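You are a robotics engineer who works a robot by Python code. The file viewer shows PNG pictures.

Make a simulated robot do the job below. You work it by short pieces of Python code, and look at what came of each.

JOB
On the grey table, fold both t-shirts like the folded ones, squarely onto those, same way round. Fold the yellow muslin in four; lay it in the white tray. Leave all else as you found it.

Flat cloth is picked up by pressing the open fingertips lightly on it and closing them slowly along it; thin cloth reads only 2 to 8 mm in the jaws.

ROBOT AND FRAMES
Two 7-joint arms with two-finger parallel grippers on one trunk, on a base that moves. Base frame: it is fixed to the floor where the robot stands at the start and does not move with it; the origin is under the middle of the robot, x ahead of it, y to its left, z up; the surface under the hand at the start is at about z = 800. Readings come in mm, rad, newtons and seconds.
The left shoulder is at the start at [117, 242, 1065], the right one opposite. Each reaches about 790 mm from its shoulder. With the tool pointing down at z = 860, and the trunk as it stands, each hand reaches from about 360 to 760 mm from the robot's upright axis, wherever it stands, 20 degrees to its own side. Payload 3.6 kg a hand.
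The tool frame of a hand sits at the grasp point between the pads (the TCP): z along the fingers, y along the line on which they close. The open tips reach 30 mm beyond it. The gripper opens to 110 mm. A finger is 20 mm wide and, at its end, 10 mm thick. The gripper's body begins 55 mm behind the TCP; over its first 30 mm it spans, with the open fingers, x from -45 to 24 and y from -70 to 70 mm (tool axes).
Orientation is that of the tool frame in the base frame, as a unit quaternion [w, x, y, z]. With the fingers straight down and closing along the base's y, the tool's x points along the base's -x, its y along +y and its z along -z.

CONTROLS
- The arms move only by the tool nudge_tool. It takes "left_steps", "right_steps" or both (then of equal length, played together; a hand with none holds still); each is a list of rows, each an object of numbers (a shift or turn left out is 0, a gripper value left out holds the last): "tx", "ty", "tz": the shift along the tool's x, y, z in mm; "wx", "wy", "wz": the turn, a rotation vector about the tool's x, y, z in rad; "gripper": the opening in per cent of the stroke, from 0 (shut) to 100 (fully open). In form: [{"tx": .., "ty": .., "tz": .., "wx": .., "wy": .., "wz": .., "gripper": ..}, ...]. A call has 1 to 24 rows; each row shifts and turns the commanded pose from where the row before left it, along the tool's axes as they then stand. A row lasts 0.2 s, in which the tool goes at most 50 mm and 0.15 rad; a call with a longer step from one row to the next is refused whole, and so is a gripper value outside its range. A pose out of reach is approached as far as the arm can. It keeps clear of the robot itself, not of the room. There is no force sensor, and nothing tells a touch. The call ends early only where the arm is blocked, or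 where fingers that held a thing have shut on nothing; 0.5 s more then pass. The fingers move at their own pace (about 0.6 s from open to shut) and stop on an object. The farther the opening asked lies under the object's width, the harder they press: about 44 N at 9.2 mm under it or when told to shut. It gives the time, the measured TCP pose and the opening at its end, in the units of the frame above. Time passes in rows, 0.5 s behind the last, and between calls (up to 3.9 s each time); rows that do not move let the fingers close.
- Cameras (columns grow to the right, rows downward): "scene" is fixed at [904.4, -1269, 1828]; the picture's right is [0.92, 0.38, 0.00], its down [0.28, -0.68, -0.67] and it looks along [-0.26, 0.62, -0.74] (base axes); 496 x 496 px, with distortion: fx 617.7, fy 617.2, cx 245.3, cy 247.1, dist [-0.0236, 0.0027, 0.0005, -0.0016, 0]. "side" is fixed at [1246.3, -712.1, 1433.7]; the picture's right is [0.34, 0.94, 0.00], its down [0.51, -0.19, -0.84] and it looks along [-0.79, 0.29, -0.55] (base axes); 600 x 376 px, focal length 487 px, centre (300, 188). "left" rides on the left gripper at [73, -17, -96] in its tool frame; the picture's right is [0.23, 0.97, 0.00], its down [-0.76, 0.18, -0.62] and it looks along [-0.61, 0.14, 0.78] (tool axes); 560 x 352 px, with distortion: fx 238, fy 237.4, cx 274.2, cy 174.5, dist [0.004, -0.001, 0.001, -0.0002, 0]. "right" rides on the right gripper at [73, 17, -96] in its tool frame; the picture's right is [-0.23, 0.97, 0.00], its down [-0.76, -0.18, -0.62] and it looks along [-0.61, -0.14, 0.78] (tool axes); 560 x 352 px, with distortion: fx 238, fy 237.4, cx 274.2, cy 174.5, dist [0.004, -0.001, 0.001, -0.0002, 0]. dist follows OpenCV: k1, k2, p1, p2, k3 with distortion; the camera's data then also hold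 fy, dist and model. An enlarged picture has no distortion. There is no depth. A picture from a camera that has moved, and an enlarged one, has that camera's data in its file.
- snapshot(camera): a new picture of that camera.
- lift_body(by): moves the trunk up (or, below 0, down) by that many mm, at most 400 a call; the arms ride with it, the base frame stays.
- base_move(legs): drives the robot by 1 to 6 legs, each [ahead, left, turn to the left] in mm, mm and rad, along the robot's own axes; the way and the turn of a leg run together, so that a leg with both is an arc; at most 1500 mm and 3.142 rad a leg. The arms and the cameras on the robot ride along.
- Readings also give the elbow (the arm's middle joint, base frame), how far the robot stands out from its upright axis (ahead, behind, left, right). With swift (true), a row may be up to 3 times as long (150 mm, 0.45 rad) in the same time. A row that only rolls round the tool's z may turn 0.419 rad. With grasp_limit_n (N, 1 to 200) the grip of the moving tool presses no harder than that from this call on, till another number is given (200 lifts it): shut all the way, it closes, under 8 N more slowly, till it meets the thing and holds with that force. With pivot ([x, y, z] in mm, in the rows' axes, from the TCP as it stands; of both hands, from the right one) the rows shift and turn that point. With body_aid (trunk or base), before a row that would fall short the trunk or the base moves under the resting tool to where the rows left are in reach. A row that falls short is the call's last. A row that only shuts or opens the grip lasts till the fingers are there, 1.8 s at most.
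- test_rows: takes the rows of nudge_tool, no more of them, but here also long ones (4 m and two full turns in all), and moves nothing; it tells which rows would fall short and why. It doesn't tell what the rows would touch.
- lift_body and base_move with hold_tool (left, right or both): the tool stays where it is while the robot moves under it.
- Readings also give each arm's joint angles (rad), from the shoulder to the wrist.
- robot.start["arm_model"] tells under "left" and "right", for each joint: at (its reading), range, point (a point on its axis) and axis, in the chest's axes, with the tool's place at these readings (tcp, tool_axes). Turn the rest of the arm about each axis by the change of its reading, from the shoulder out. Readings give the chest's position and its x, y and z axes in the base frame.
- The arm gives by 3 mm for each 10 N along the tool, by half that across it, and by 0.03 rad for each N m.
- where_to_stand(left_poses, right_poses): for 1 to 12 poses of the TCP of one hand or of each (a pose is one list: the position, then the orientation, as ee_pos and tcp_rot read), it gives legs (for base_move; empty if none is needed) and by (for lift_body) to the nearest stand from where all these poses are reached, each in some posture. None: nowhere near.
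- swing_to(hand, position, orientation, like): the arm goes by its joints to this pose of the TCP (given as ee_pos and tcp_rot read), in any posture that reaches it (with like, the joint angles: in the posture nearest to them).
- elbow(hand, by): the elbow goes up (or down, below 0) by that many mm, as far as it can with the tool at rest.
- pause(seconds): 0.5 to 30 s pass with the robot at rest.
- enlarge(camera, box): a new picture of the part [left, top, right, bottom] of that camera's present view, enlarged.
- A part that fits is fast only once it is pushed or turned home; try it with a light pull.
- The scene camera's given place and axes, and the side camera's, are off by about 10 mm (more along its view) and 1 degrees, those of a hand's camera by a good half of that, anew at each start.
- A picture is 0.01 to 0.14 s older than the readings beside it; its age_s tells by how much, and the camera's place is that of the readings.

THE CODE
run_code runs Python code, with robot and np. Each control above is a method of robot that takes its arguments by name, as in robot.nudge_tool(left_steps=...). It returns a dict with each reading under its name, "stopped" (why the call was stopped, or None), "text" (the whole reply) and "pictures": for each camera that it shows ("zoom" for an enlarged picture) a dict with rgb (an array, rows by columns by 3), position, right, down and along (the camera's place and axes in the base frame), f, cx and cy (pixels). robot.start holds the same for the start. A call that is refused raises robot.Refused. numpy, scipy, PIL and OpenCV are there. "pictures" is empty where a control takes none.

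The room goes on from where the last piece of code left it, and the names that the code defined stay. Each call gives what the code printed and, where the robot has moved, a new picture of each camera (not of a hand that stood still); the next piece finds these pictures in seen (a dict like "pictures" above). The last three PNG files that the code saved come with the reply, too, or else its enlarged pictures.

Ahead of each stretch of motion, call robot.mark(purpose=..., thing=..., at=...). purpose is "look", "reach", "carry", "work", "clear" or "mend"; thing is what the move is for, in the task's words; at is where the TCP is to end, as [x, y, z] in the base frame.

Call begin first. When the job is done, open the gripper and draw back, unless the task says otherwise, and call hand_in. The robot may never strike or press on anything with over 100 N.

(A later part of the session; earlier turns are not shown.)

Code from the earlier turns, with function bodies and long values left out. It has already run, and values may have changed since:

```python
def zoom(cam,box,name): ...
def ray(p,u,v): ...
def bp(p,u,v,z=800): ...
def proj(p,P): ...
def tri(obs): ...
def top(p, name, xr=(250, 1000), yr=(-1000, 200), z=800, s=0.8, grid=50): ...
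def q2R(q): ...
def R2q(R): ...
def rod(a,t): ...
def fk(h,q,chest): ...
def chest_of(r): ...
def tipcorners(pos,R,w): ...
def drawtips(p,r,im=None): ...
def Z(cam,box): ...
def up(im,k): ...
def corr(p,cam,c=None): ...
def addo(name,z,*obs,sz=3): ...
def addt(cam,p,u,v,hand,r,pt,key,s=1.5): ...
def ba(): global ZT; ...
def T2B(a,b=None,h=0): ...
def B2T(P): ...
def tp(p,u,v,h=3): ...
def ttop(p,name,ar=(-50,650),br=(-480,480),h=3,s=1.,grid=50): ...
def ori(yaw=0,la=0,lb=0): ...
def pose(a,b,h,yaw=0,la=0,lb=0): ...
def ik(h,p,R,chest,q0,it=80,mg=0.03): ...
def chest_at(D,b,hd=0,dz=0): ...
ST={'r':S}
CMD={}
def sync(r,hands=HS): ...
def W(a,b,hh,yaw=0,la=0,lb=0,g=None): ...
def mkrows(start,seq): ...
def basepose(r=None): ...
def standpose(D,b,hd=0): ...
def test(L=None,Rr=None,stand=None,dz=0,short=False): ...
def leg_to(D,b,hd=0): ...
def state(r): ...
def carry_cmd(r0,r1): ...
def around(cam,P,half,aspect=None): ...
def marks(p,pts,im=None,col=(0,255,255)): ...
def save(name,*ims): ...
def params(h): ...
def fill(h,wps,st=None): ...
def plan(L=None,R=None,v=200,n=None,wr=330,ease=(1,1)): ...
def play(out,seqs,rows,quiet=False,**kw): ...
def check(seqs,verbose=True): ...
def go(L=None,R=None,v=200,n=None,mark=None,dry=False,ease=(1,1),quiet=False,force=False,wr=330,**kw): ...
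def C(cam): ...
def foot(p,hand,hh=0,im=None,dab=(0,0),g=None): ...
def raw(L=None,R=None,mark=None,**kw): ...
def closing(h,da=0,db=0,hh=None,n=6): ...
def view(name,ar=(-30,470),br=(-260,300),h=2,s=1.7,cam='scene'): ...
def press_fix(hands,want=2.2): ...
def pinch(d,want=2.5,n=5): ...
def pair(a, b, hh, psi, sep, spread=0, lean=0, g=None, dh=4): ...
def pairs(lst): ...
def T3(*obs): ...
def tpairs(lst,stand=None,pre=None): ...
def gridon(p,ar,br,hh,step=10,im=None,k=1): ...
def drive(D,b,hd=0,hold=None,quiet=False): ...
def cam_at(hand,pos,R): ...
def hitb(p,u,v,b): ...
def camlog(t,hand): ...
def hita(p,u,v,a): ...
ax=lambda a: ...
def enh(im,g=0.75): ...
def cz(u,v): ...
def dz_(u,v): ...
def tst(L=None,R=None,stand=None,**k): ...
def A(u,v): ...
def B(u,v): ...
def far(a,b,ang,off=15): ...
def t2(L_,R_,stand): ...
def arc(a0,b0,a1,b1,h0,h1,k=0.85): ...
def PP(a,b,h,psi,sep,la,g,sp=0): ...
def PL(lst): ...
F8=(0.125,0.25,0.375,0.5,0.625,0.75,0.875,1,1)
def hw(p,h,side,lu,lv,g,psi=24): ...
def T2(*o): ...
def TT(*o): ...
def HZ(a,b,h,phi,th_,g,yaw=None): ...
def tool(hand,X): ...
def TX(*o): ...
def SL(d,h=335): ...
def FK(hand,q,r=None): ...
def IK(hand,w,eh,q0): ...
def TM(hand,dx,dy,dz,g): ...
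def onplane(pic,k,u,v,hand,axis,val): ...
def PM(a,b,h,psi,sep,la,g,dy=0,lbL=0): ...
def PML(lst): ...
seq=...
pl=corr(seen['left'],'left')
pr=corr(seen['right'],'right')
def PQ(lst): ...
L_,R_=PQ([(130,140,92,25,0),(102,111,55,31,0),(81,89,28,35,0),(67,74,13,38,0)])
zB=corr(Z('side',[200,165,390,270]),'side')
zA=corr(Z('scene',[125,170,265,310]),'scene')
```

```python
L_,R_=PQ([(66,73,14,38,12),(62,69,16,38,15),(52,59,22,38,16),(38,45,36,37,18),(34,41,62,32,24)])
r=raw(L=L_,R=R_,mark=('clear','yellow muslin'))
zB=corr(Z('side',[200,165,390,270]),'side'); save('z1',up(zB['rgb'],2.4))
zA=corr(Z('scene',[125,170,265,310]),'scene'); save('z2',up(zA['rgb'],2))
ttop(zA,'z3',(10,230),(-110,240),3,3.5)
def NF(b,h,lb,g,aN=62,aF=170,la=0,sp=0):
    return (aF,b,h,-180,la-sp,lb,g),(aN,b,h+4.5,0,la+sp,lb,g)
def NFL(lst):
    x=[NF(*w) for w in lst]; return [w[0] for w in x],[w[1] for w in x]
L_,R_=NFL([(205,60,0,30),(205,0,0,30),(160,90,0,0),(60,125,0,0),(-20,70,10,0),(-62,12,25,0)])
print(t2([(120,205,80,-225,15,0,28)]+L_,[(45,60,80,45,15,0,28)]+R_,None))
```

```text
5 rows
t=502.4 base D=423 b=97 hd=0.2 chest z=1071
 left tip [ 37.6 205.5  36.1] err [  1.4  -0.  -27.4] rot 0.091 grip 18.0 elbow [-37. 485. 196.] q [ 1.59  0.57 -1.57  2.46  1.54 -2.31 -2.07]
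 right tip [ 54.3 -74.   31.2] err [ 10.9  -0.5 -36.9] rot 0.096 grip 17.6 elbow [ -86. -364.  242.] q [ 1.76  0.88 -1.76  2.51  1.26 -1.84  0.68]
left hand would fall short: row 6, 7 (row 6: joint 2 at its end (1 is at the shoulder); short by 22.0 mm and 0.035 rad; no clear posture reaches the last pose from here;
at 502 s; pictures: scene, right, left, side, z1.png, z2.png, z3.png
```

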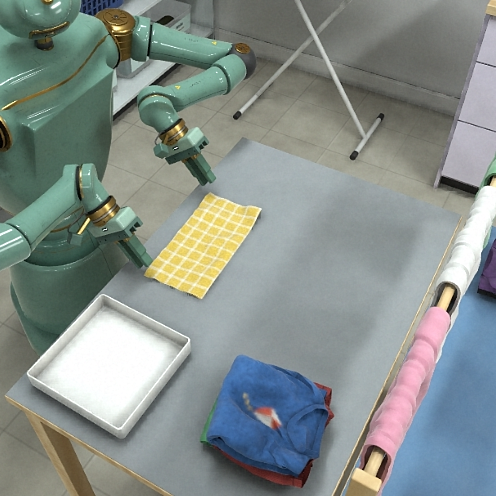

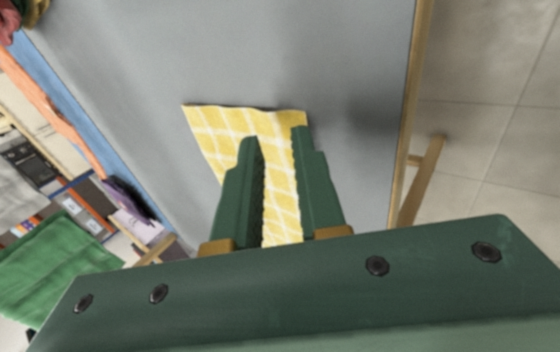

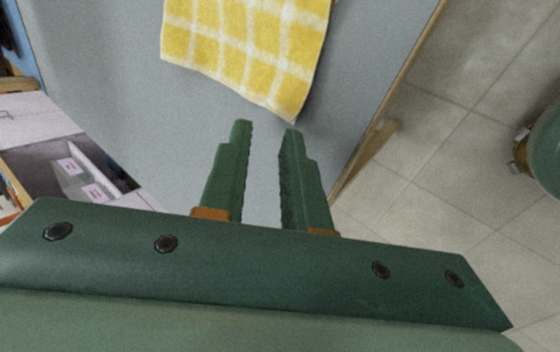

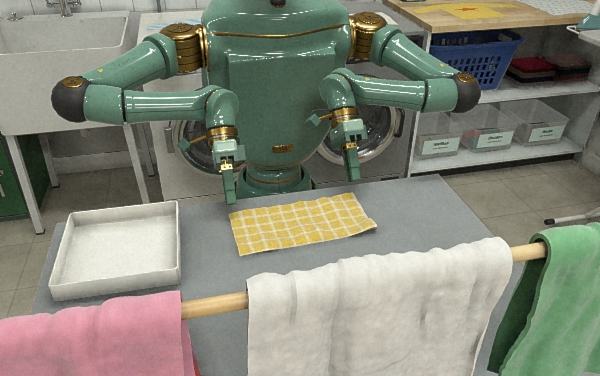

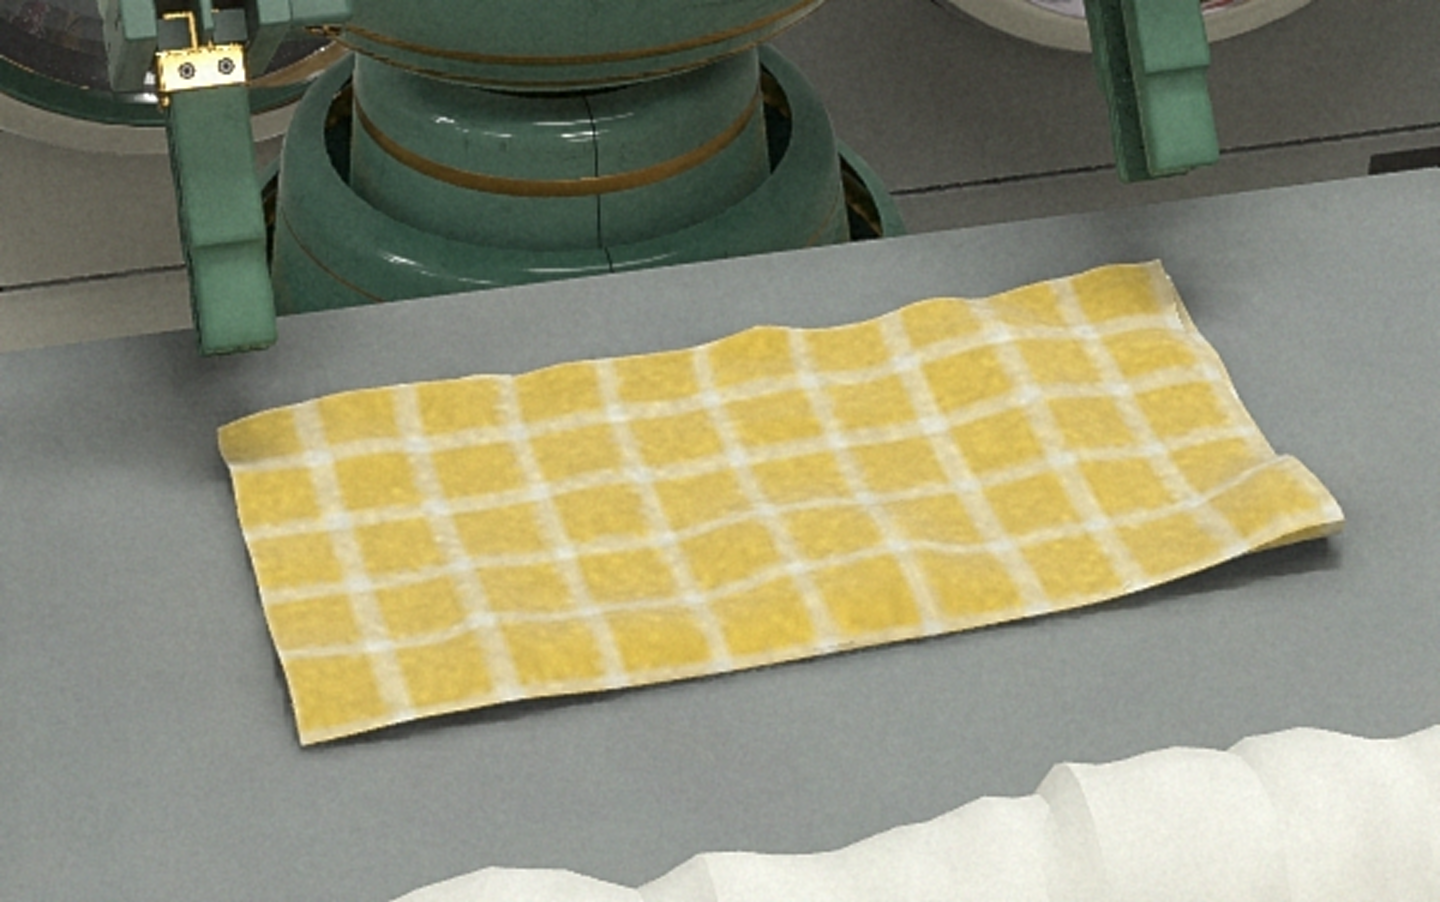

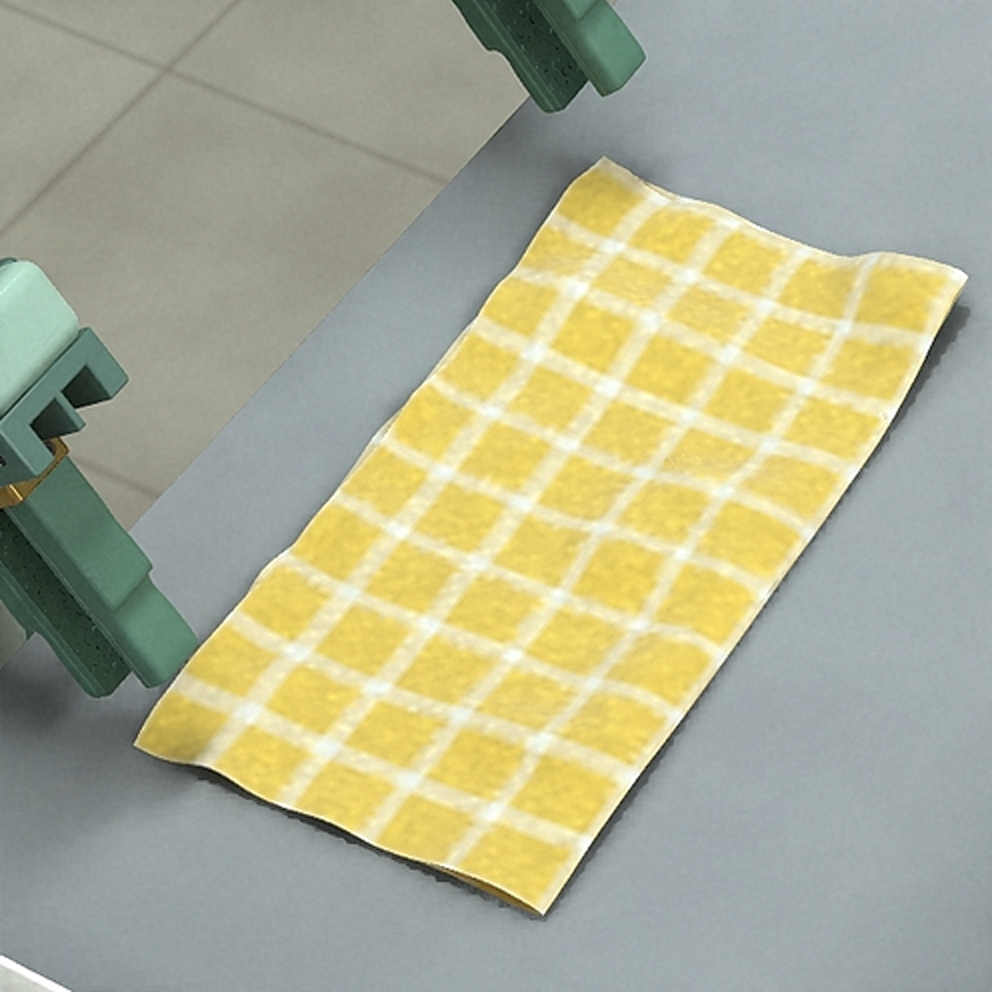

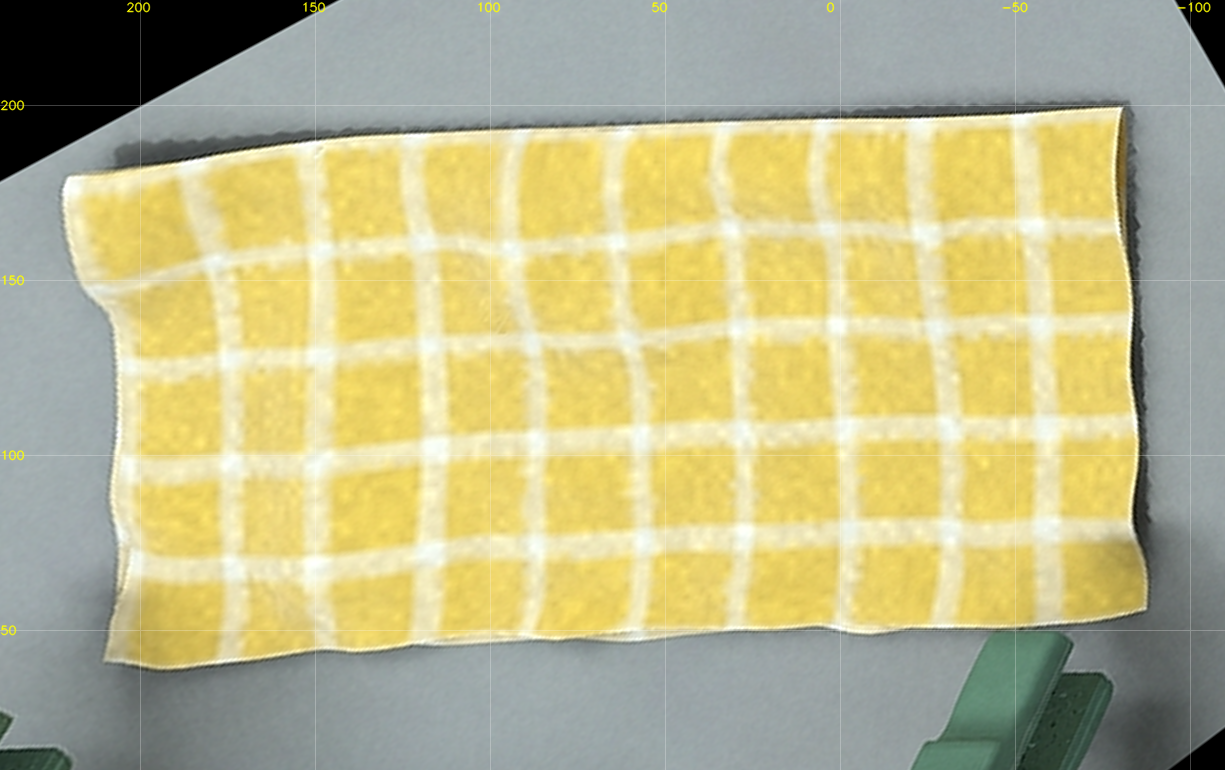

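```python
print(ST['r']['text'][:300]); sync(ST['r']); print(params('left').round(1),params('right').round(1))
for st in (None,(380,40,0),(400,0,0)):
  for la,lbE in ((0,0),(12,0),(12,12),(20,15),(0,20)):
    L_,R_=NFL([(205,60,0,30,58,165,la/2),(205,0,0,30,58,165,la/2),(160,90,0,0,60,167,la/2),(60,125,0,0,64,171,la),(-20,70,lbE/2,0,68,175,la),(-65,12,lbE,0,70,177,la)])
    print(st,la,lbE,t2([(120,205,80,-225,15,0,28)]+L_,[(60,60,80,45,15,0,28)]+R_,st)[:130])
```

```text
clock: 502.4
left_ee_pos: [382.2, -267.0, 859.5]
left_tcp_rot: [0.214, -0.642, 0.698, -0.237]
left_gripper_width: 18.0
left_joint angles: [1.59, 0.571, -1.571, 2.456, 1.541, -2.313, -2.066]
left_elbow: [358.9, 18.0, 995.9]
right_ee_pos: [366.0, -546.5, 854.5]
right_tcp_rot: [0.216, -0.639, 0.699, -0
[  37.6  205.5   36.1 -268.1   37.2    0.9   24. ] [ 54.3 -74.   31.2  91.6  37.5   0.9  24. ]
None 0 0 left hand would fall short: row 6, 7 (row 6: joint 2 at its end (1 is at the shoulder); short by 10.0 mm and 0.0 rad; no clear pos
None 12 0 left hand would fall short: row 7 (row 7: joint 2 at its end (1 is at the shoulder); short by 26.0 mm and 0.0 rad; the last pose i
None 12 12 left hand would fall short: row 7 (row 7: joint 2 at its end (1 is at the shoulder); short by 68.0 mm and 0.087 rad; no clear post
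None 20 15 left hand would fall short: row 7 (row 7: joint 2 at its end (1 is at the shoulder); short by 57.0 mm and 0.105 rad; no clear post
None 0 20 left hand would fall short: row 6, 7 (row 6: joint 2 at its end (1 is at the shoulder); short by 40.0 mm and 0.07 rad; no clear po
(380, 40, 0) 0 0 every row is in reach
(380, 40, 0) 12 0 every row is in reach
(380, 40, 0) 12 12 every row is in reach
(380, 40, 0) 20 15 every row is in reach
(380, 40, 0) 0 20 left hand would fall short: row 7 (row 7: joint 2 at its end (1 is at the shoulder); short by 32.0 mm and 0.07 rad; no clear postu
(400, 0, 0) 0 0 right hand would fall short: row 2, 3 (row 2: joint 2 at its end (1 is at the shoulder); short by 13.0 mm and 0.07 rad; another po
(400, 0, 0) 12 0 right hand would fall short: row 2, 3 (row 2: joint 2 at its end (1 is at the shoulder); short by 9.0 mm and 0.052 rad; another po
(400, 0, 0) 12 12 right hand would fall short: row 2, 3 (row 2: joint 2 at its end (1 is at the shoulder); short by 9.0 mm and 0.052 rad; another po
(400, 0, 0) 20 15 right hand would fall short: row 2, 3 (row 2: joint 2 at its end (1 is at the shoulder); short by 7.0 mm and 0.035 rad; another po
(400, 0, 0) 0 20 left hand would fall short: row 7 (row 7: joint 2 at its end (1 is at the shoulder); short by 9.0 mm and 0.017 rad; the last pose
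at 502 s; pictures: scene, side
```

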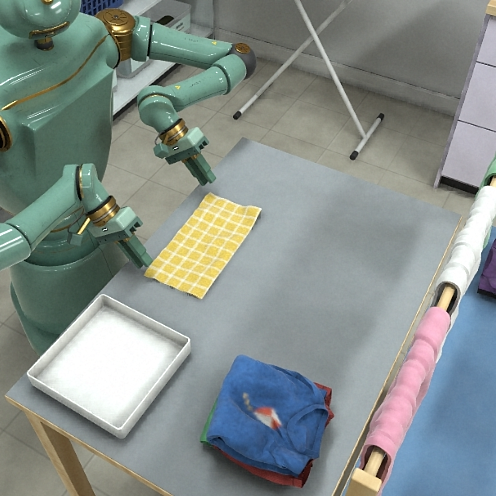

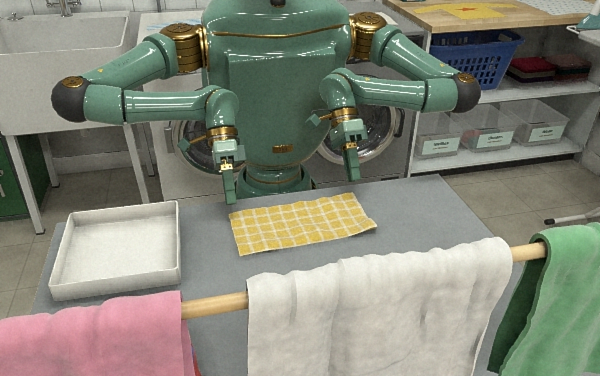

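```python
robot.mark(purpose='reach',thing='yellow muslin',at=[float(x) for x in T2B(np.array([97,-131,61.]))])
r=drive(380,40,0)
Lw=[(125,175,62,-228,22,-1,28),(158,199,45,-178,6,-4,30)]; Rw=[(75,20,66,48,20,0,28),(53,197,49,2,6,-4,30)]
Lw=[Lw[0],(150,195,58,-192,10,-3,30),(159,199,32,-178,5,-4,30)]; Rw=[(75,-10,66,55,22,0,28),(52,150,60,12,10,-2,30),(54,197,37,2,7,-4,30)]
r=go(L=Lw,R=Rw,v=210,mark=('reach','yellow muslin'))
zB=corr(Z('side',[310,150,410,250]),'side'); save('z1',up(zB['rgb'],2.4))
zA=corr(Z('scene',[190,150,280,240]),'scene'); save('z2',up(zA['rgb'],2))
zl=corr(Z('left',[170,30,390,170]),'left'); zr=corr(Z('right',[170,30,390,170]),'right'); save('z3',up(zl['rgb'],1.7),up(zr['rgb'],1.7))
```

```text
t=503.8 base D=380 b=43 hd=-0.2 chest z=1071
 left tip [ 80.4 147.9  36.4] err [0. 0. 0.] rot 0.000 grip 18.0 elbow [  7. 428. 197.] q [ 1.59  0.57 -1.57  2.45  1.54 -2.31 -2.07]
 right tip [  96.  -131.4   31.6] err [0. 0. 0.] rot 0.000 grip 17.6 elbow [ -45. -422.  244.] q [ 1.76  0.88 -1.76  2.51  1.26 -1.84  0.68]
16 rows
t=507.4 base D=380 b=43 hd=-0.2 chest z=1072
 left tip [159.7 198.7  32.3] err [ 0.6 -0.2  0.3] rot 0.003 grip 31.2 elbow [ -8. 463. 227.] q [ 1.67  0.7  -1.39  1.85  2.02 -1.9  -1.36]
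 right tip [ 54.6 196.3  36.2] err [ 0.6 -0.6 -0.8] rot 0.007 grip 30.8 elbow [ 20. -73. 304.] q [ 1.99 -0.33 -1.76  1.35  2.19 -1.76  2.17]
at 507 s; pictures: scene, right, left, side, z1.png, z2.png, z3.png
```

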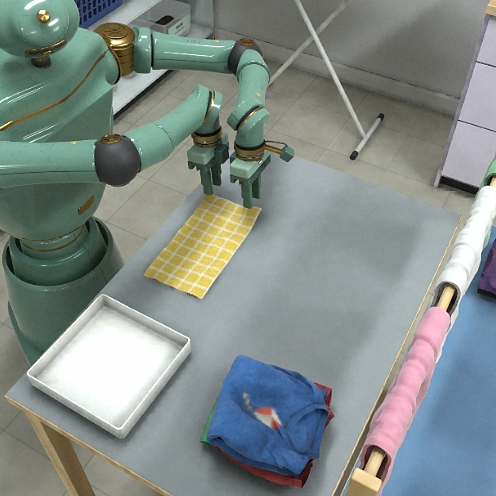

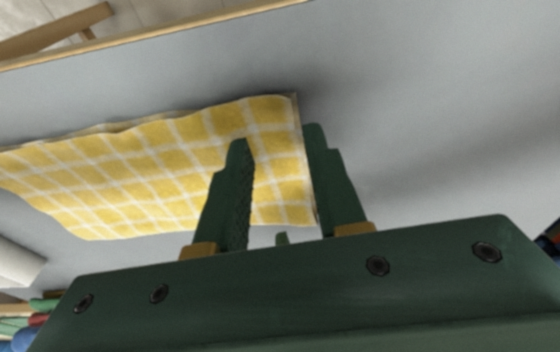

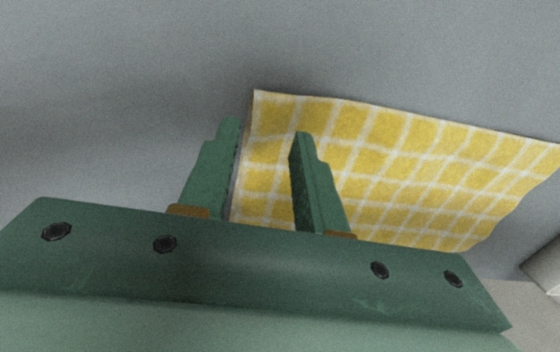

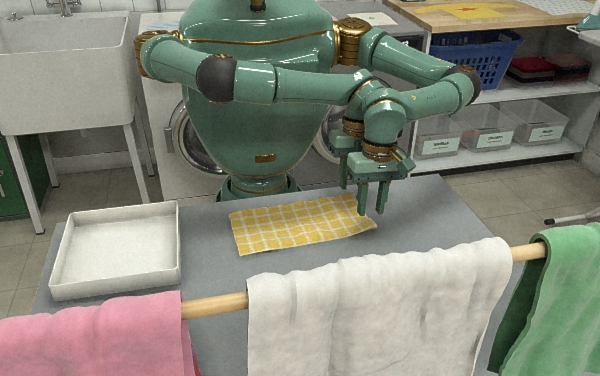

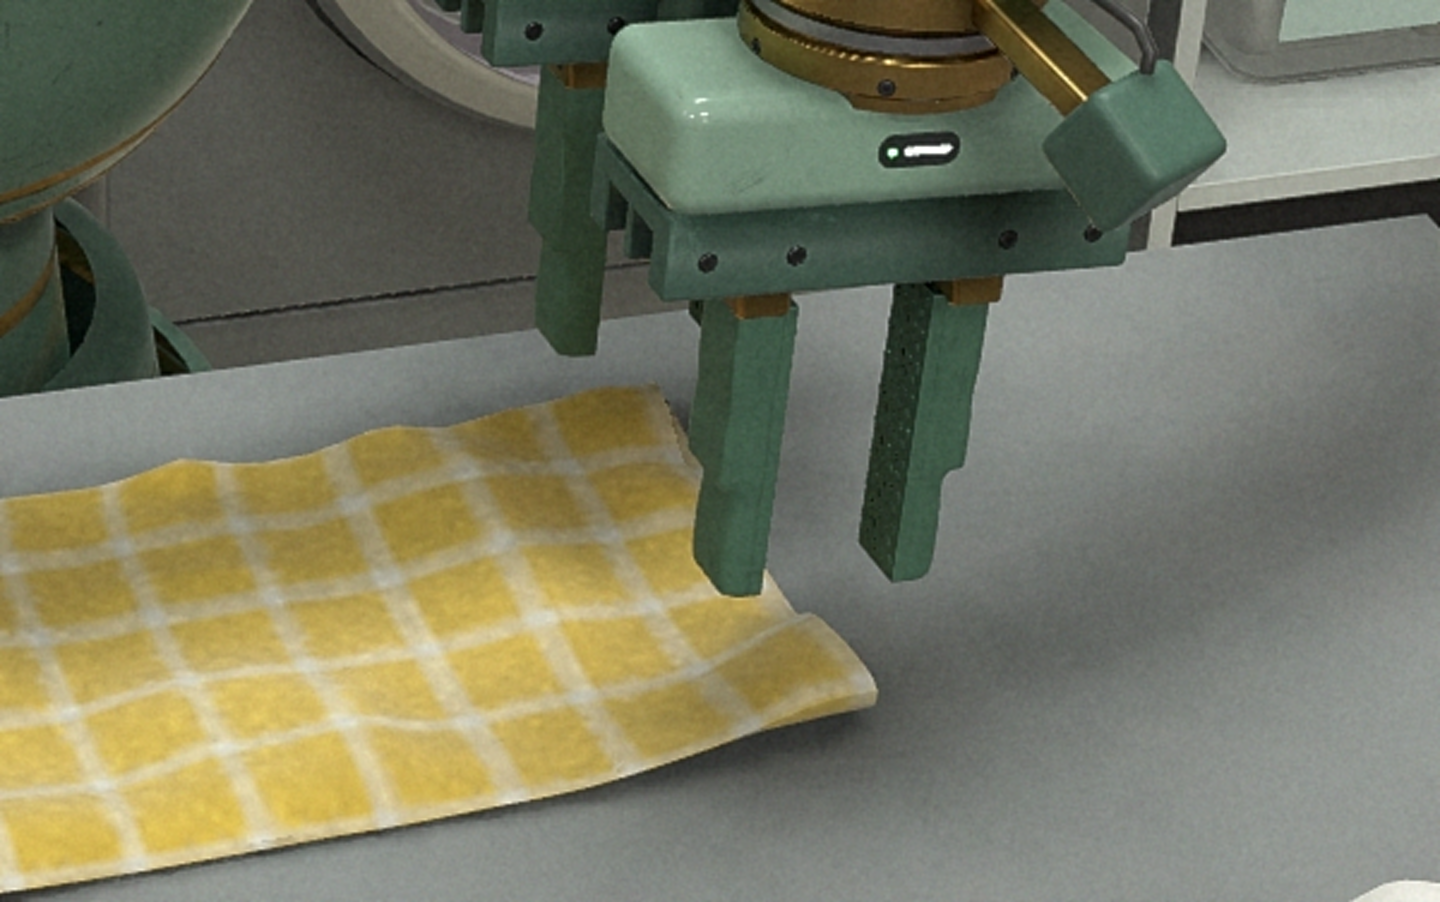

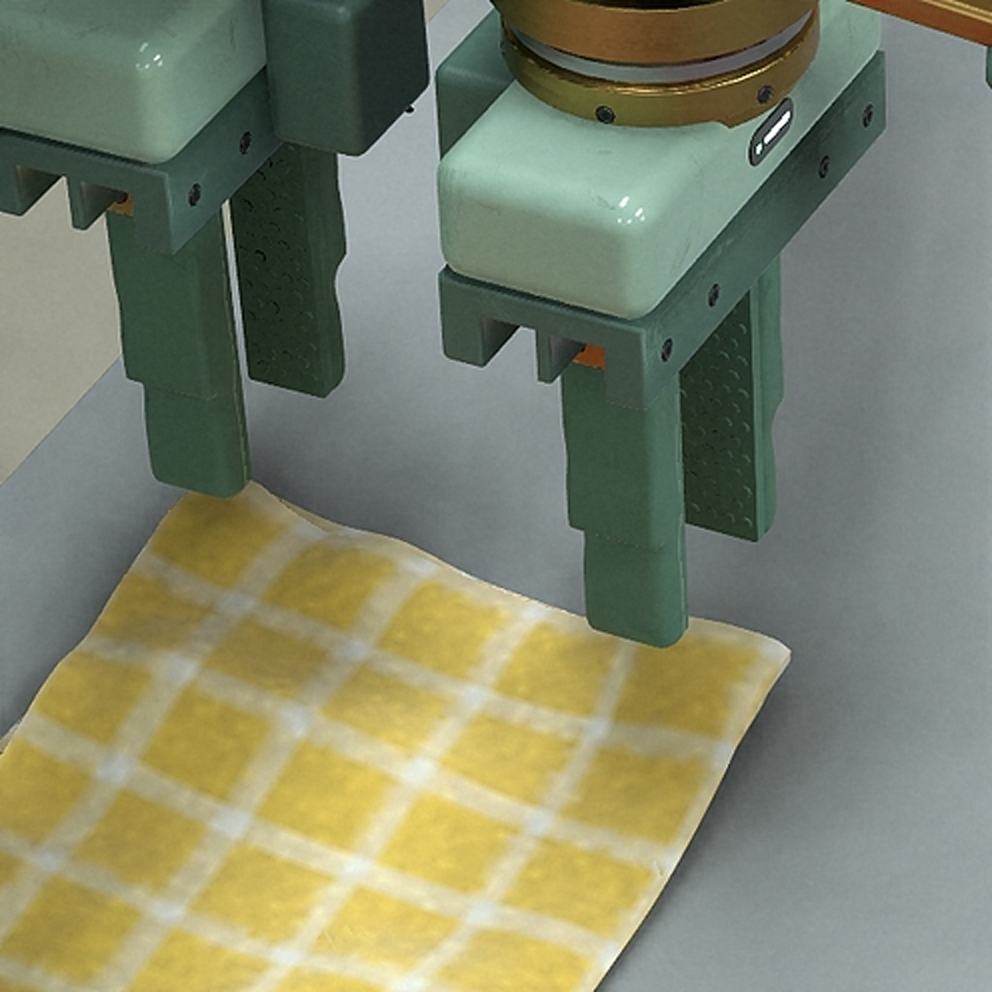

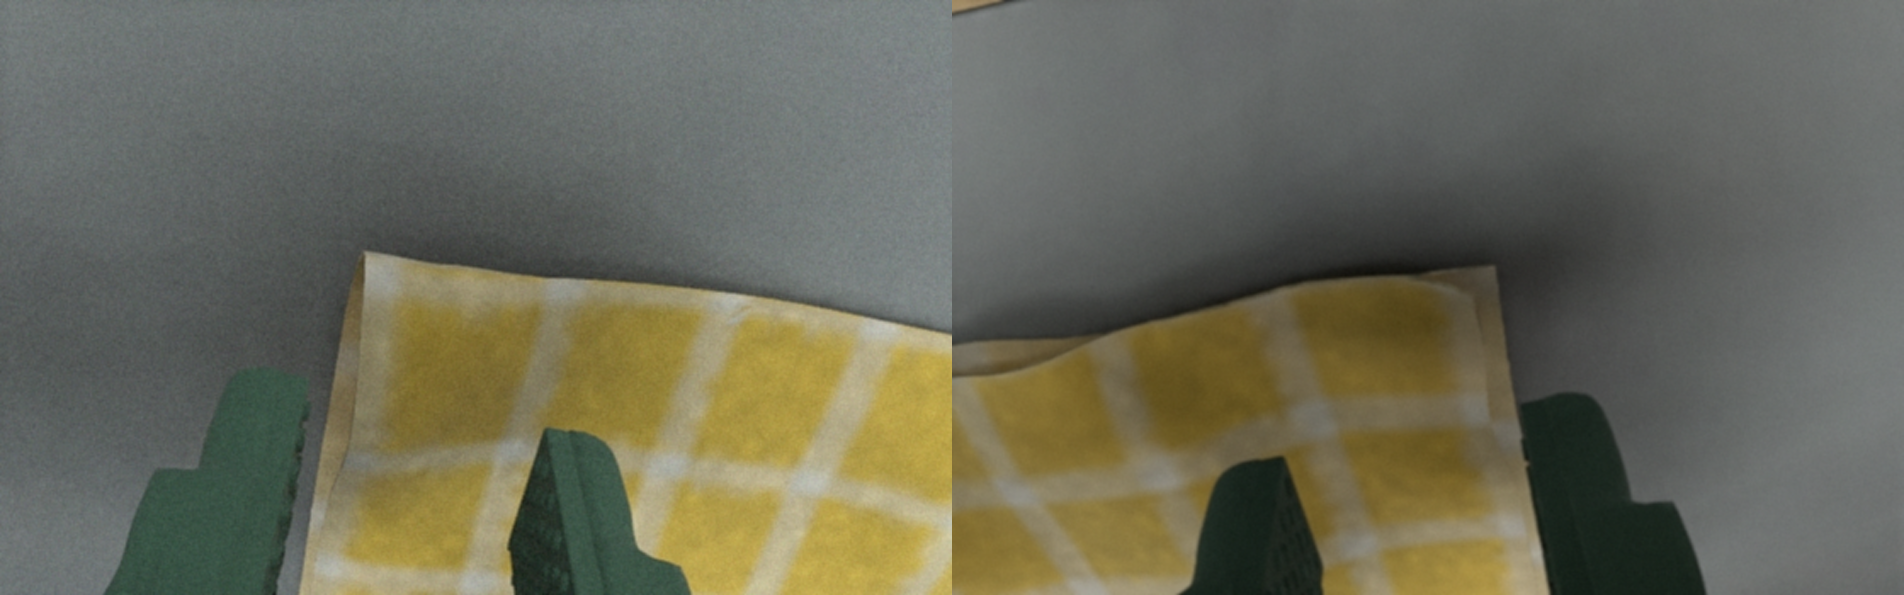

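```python
k=1.7
print('L: fold corner',[tp(zl,365/k,252/k,h) for h in (5,10)],'bottom edge',[tp(zl,u/k,v/k,0) for u,v in ((340,340),(322,430),(303,570))],'top',tp(zl,352/k,440/k,10),'fold',tp(zl,560/k,278/k,4))
print('R: corner',[tp(zr,(1496-952)/k,266/k,h) for h in (8,14)],'edge',[tp(zr,(u-952)/k,v/k,8) for u,v in ((1515,380),(1535,520))],'near',tp(zr,(1280-952)/k,287/k,12))
pL=TX((zA,2,757,542),(zB,2.4,893,583)); p,R,g=CMD['left']; print('L outer pad far corner',B2T(pL[0]).round(1),B2T(p+R@np.array([10,-15.6,30])).round(1),pL[1])
pR=TX((zA,2,150,468),(zB,2.4,535,330)); p,R,g=CMD['right']; print('R inner outer-near corner',B2T(pR[0]).round(1),B2T(p+R@np.array([10,-24,29])).round(1),pR[1])
pR=TX((zA,2,232,498),(zB,2.4,558,355)); print('R inner outer-far corner',B2T(pR[0]).round(1),B2T(p+R@np.array([-9,-24,30])).round(1),pR[1])
pL=TX((zA,2,672,648),(zB,2.4,725,597)); p,R,g=CMD['left']; print('L inner outer-far corner',B2T(pL[0]).round(1),B2T(p+R@np.array([9,24,30])).round(1),pL[1])
```

```text
L: fold corner [array([178.1, 208.4,   5. ]), array([179.4, 208.8,  10. ])] bottom edge [array([162.4, 208.9,   0. ]), array([146.5, 208.8,   0. ]), array([118.3, 207. ,   0. ])] top [150.3 204.6  10. ] fold [181.  178.3   4. ]
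R: corner [array([ 38.9, 209.9,   8. ]), array([ 35.9, 210.2,  14. ])] edge [array([ 58.2, 210.5,   8. ]), array([ 87.3, 210.7,   8. ])] near [ 34.9 179.4  12. ]
L outer pad far corner [171.1 220.3  31.4] [168.5 214.9  31.7] [array([ 0. , -0.1]), array([-0. ,  0.1])]
R inner outer-near corner [ 47.4 172.6  31.6] [ 44.7 172.8  38.6] [array([-0.2,  4.3]), array([ 1.6, -2.6])]
R inner outer-far corner [ 69.9 170.5  37.1] [ 63.7 173.4  39.8] [array([-0. ,  0.4]), array([ 0.2, -0.3])]
L inner outer-far corner [173.7 178.   36.5] [168.7 175.4  34.5] [array([-0.,  0.]), array([ 0., -0.])]
at 507 s; pictures: none, as the robot has not moved
```

```python
r=go(L=[(160,198,10,-178,2,-4,30),(160,198,-1.5,-178,2,-4,30)],R=[(52,199.5,15,2,4,-4,30),(52,199.5,4,2,4,-4,30)],v=60,mark=('reach','yellow muslin'))
zB=corr(Z('side',[330,175,400,240]),'side'); save('z1',up(zB['rgb'],2))
zl=corr(Z('left',[190,70,370,180]),'left'); zr=corr(Z('right',[190,70,370,180]),'right'); save('z3',up(enh(zl['rgb'],.75),1.7),up(enh(zr['rgb'],.75),1.7))
```

```text
5 rows
t=508.6 base D=380 b=43 hd=-0.2 chest z=1072
 left tip [160.5 198.2  -0.9] err [0.6 0.2 0.6] rot 0.004 grip 31.2 elbow [ -6. 455. 208.] q [ 1.6   0.67 -1.4   1.78  1.99 -1.88 -1.42]
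 right tip [ 51.8 199.4   4. ] err [-0.2 -0.1  0. ] rot 0.002 grip 30.8 elbow [ 20. -69. 280.] q [ 1.91 -0.34 -1.78  1.3   2.16 -1.73  2.12]
at 509 s; pictures: scene, right, left, side, z1.png, z3.png
```

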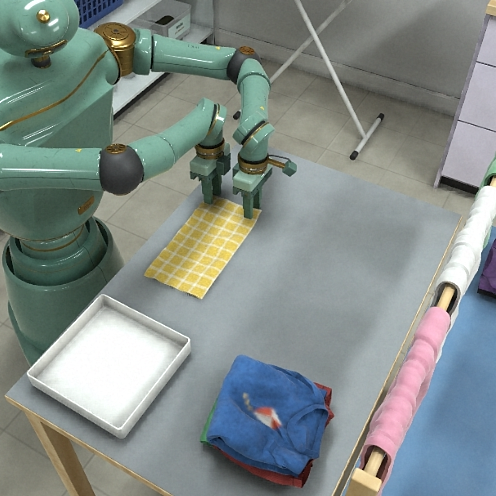

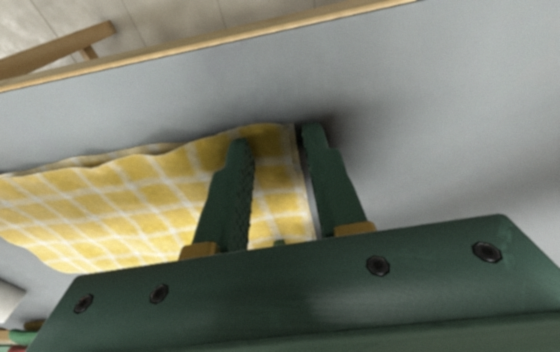

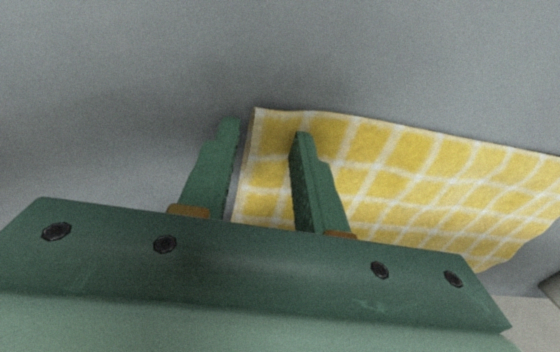

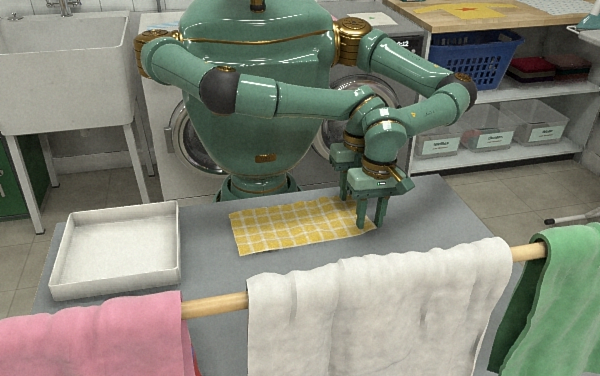

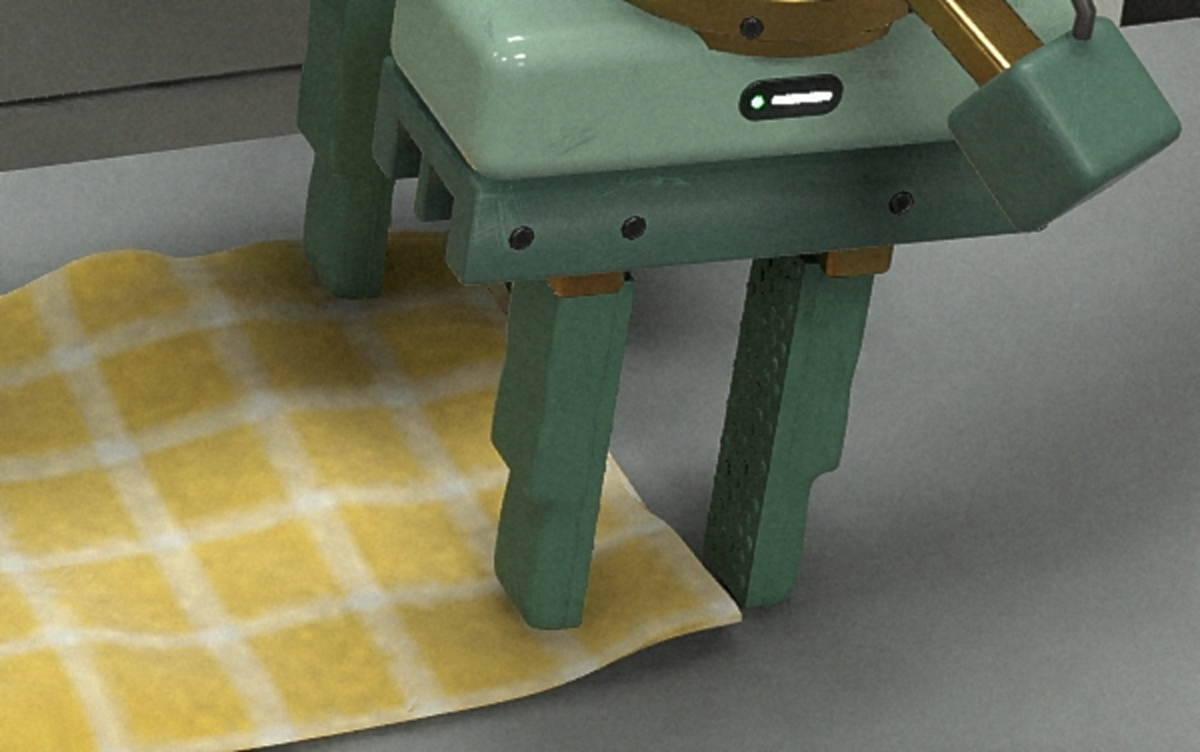

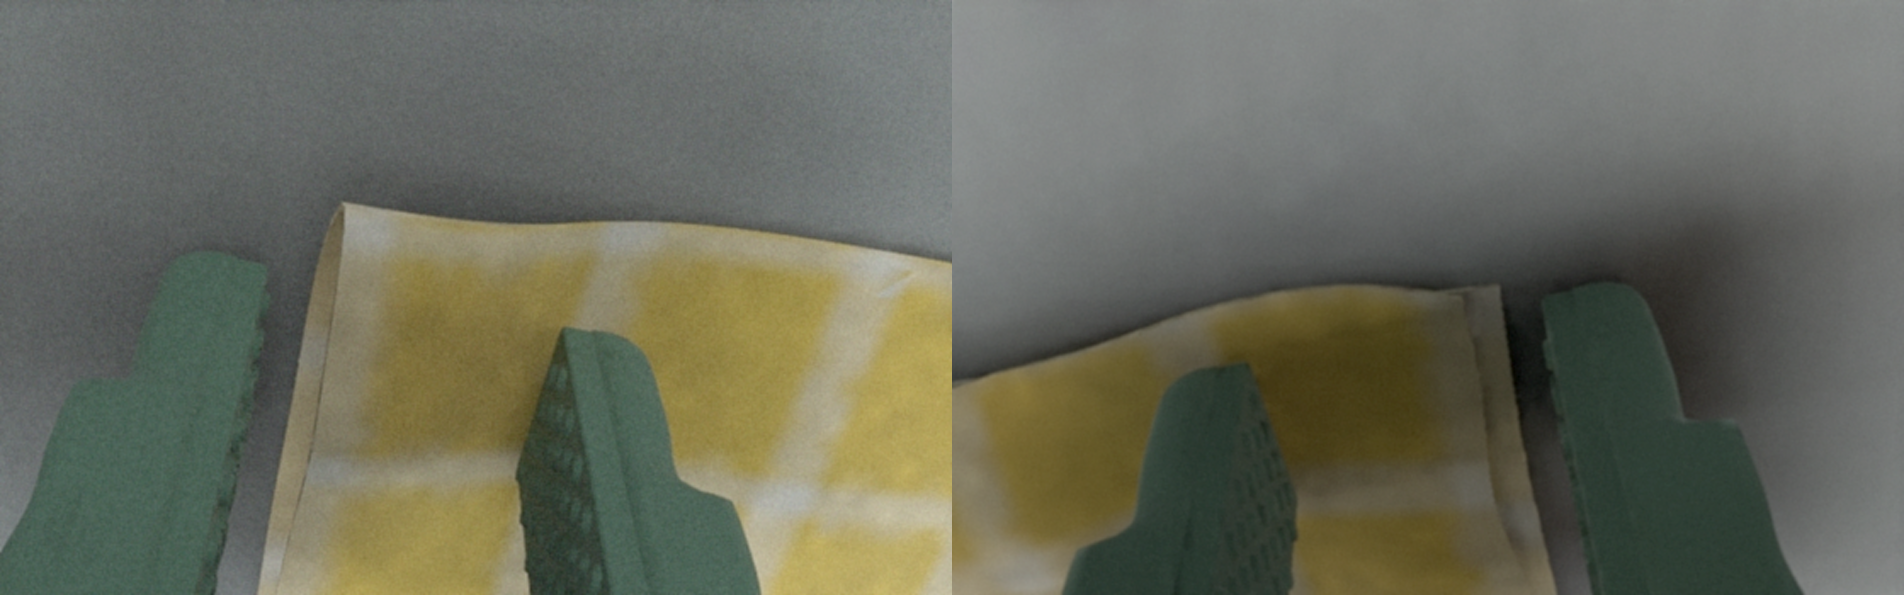

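```python
r=raw(L=[(160,197,-4.5,-178,2,-4,30)]*2,R=[(52,198.5,1,2,4,-4,30)]*2,mark=('reach','yellow muslin'))
```

```text
2 rows
t=509.1 base D=380 b=43 hd=-0.2 chest z=1072
 left tip [160.5 198.   -1. ] err [0.5 0.9 3.5] rot 0.004 grip 31.2 elbow [ -6. 454. 208.] q [ 1.6   0.66 -1.4   1.77  1.99 -1.88 -1.42]
 right tip [ 51.8 199.2   3.9] err [-0.2  0.6  2.9] rot 0.006 grip 30.8 elbow [ 21. -71. 280.] q [ 1.91 -0.33 -1.78  1.31  2.15 -1.72  2.12]
at 509 s; pictures: scene, side
```

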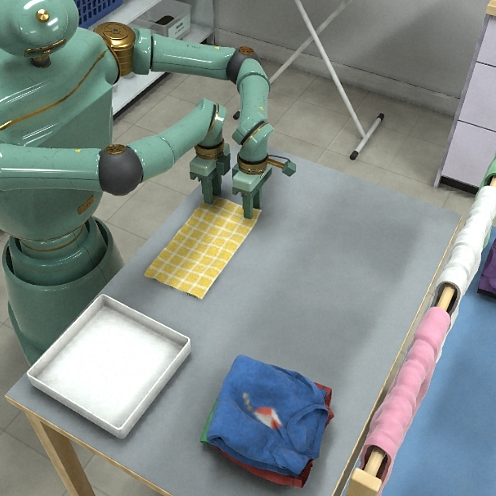

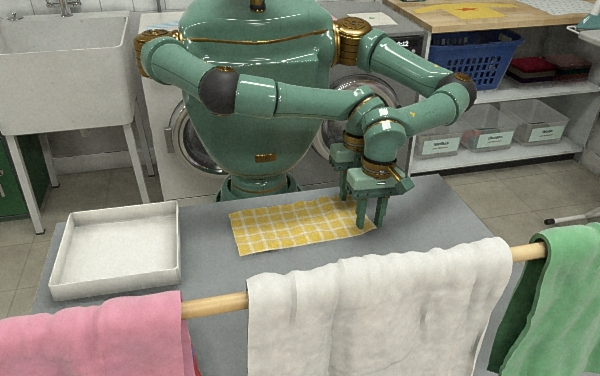

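```python
r=raw(L=[(160,197.5-11*f,-3.2,-178,2,-4,30*(1-f)) for f in F8],R=[(52,199-11*f,1.8,2,4,-4,30*(1-f)) for f in F8],mark=('reach','yellow muslin'))
zB=corr(Z('side',[330,175,400,240]),'side'); save('z1',up(zB['rgb'],2))
zl=corr(Z('left',[190,80,370,190]),'left'); zr=corr(Z('right',[190,80,370,190]),'right'); save('z3',up(enh(zl['rgb'],.75),1.7),up(enh(zr['rgb'],.75),1.7))
```

```text
9 rows
t=511.1 base D=380 b=43 hd=-0.2 chest z=1072
 left tip [160.6 186.8   0.9] err [0.6 0.2 4.1] rot 0.004 grip 6.4 elbow [ -0. 446. 209.] q [ 1.61  0.64 -1.41  1.76  1.99 -1.88 -1.4 ]
 right tip [ 51.8 188.    3.7] err [-0.1  0.   1.9] rot 0.002 grip 1.6 elbow [ 26. -80. 282.] q [ 1.92 -0.3  -1.79  1.36  2.15 -1.71  2.13]
at 511 s; pictures: scene, right, left, side, z1.png, z3.png
```

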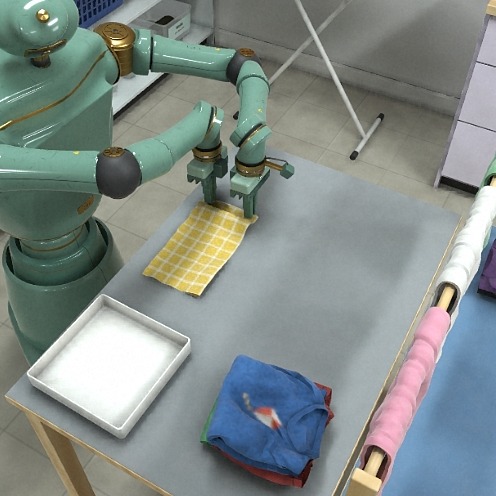

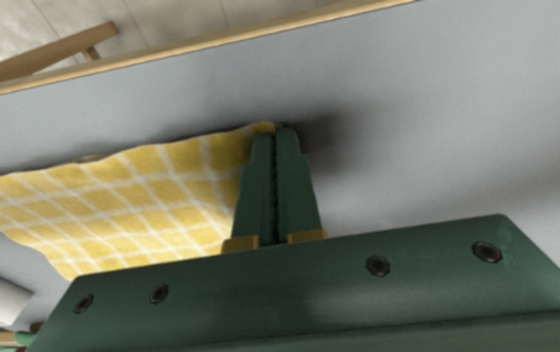

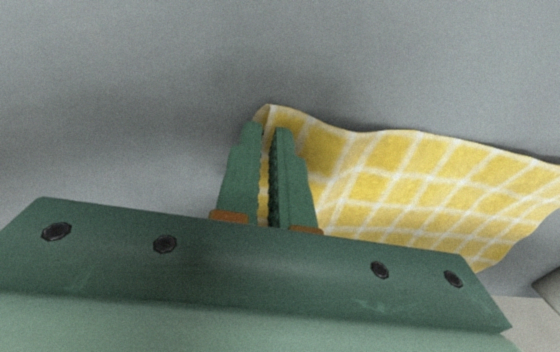

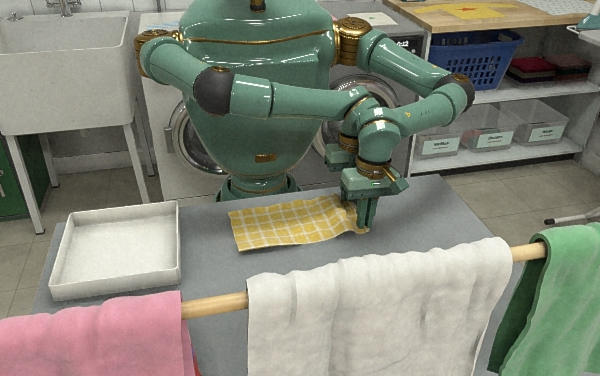

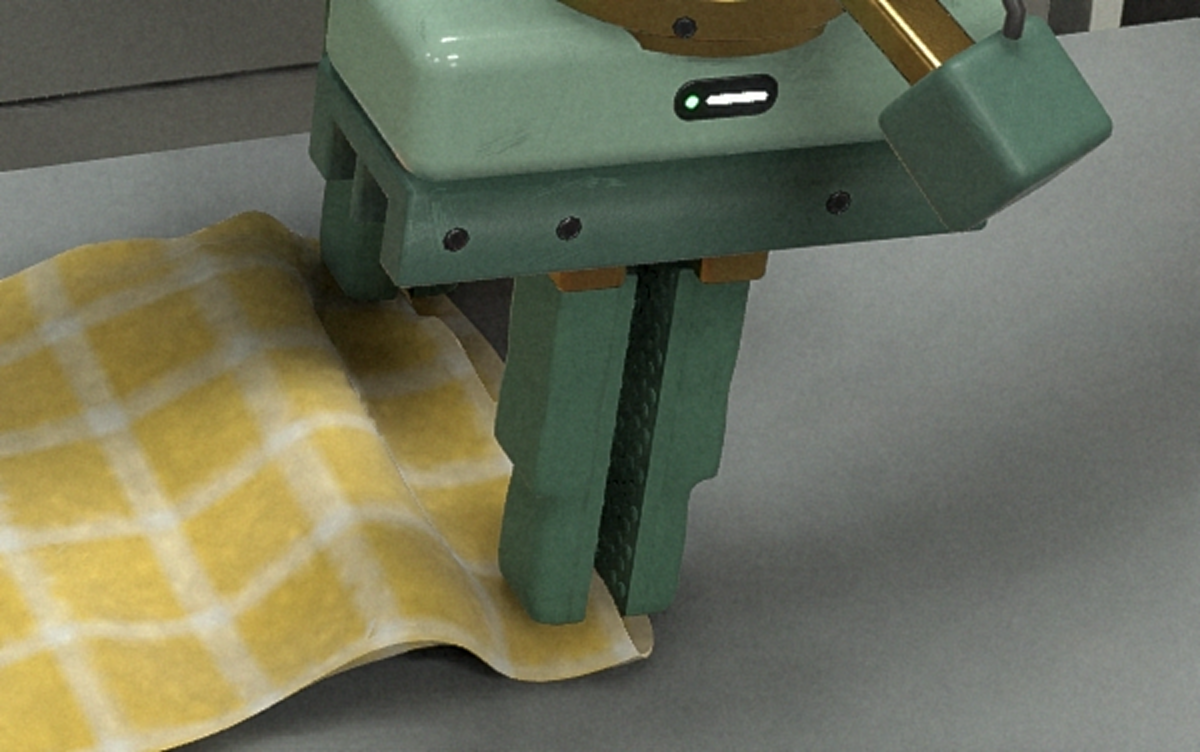

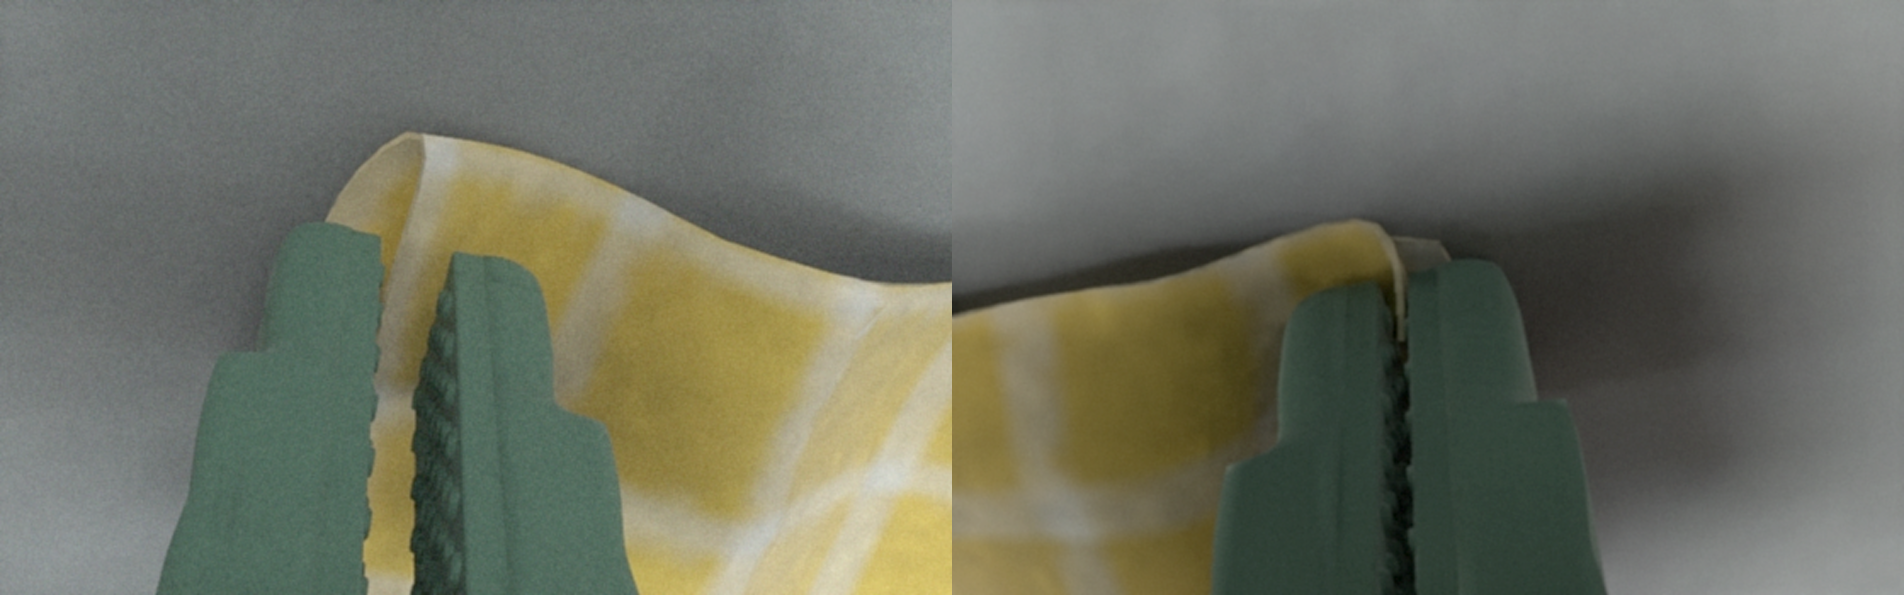

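```python
Ls=[(160,191,-1,-178,2,-4,0),(160,197,-1,-178,2,-4,0),(160,202,-1,-178,2,-4,0),(160,203,2,-178,2,-3.5,12),(160,200,9,-178,2,-3,26),(160,196,14,-178,2,-3,36)]
Rs=[(52,192,2.5,2,4,-4,0),(52,198,2.5,2,4,-4,0),(52,203,2.5,2,4,-4,0),(52,204,6,2,4,-3.5,12),(52,201,14,2,4,-3,26),(52,197,19,2,4,-3,36)]
r=raw(L=Ls,R=Rs,mark=('mend','yellow muslin'))
zA=corr(Z('scene',[130,170,280,310]),'scene'); ttop(zA,'z1',(10,230),(-110,240),3,3.5)
zl=corr(Z('left',[190,70,370,180]),'left'); zr=corr(Z('right',[190,70,370,180]),'right'); save('z3',up(enh(zl['rgb'],.75),1.7),up(enh(zr['rgb'],.75),1.7))
```

```text
6 rows
t=512.6 base D=380 b=43 hd=-0.2 chest z=1072
 left tip [160.5 196.1  14.2] err [0.5 0.1 0.2] rot 0.001 grip 36.4 elbow [ -1. 451. 220.] q [ 1.65  0.66 -1.42  1.78  2.04 -1.92 -1.38]
 right tip [ 51.7 196.7  18.2] err [-0.4 -0.2 -0.8] rot 0.003 grip 36.0 elbow [ 23. -75. 290.] q [ 1.94 -0.31 -1.76  1.34  2.17 -1.72  2.14]
at 513 s; pictures: scene, right, left, side, z1.png, z3.png
```

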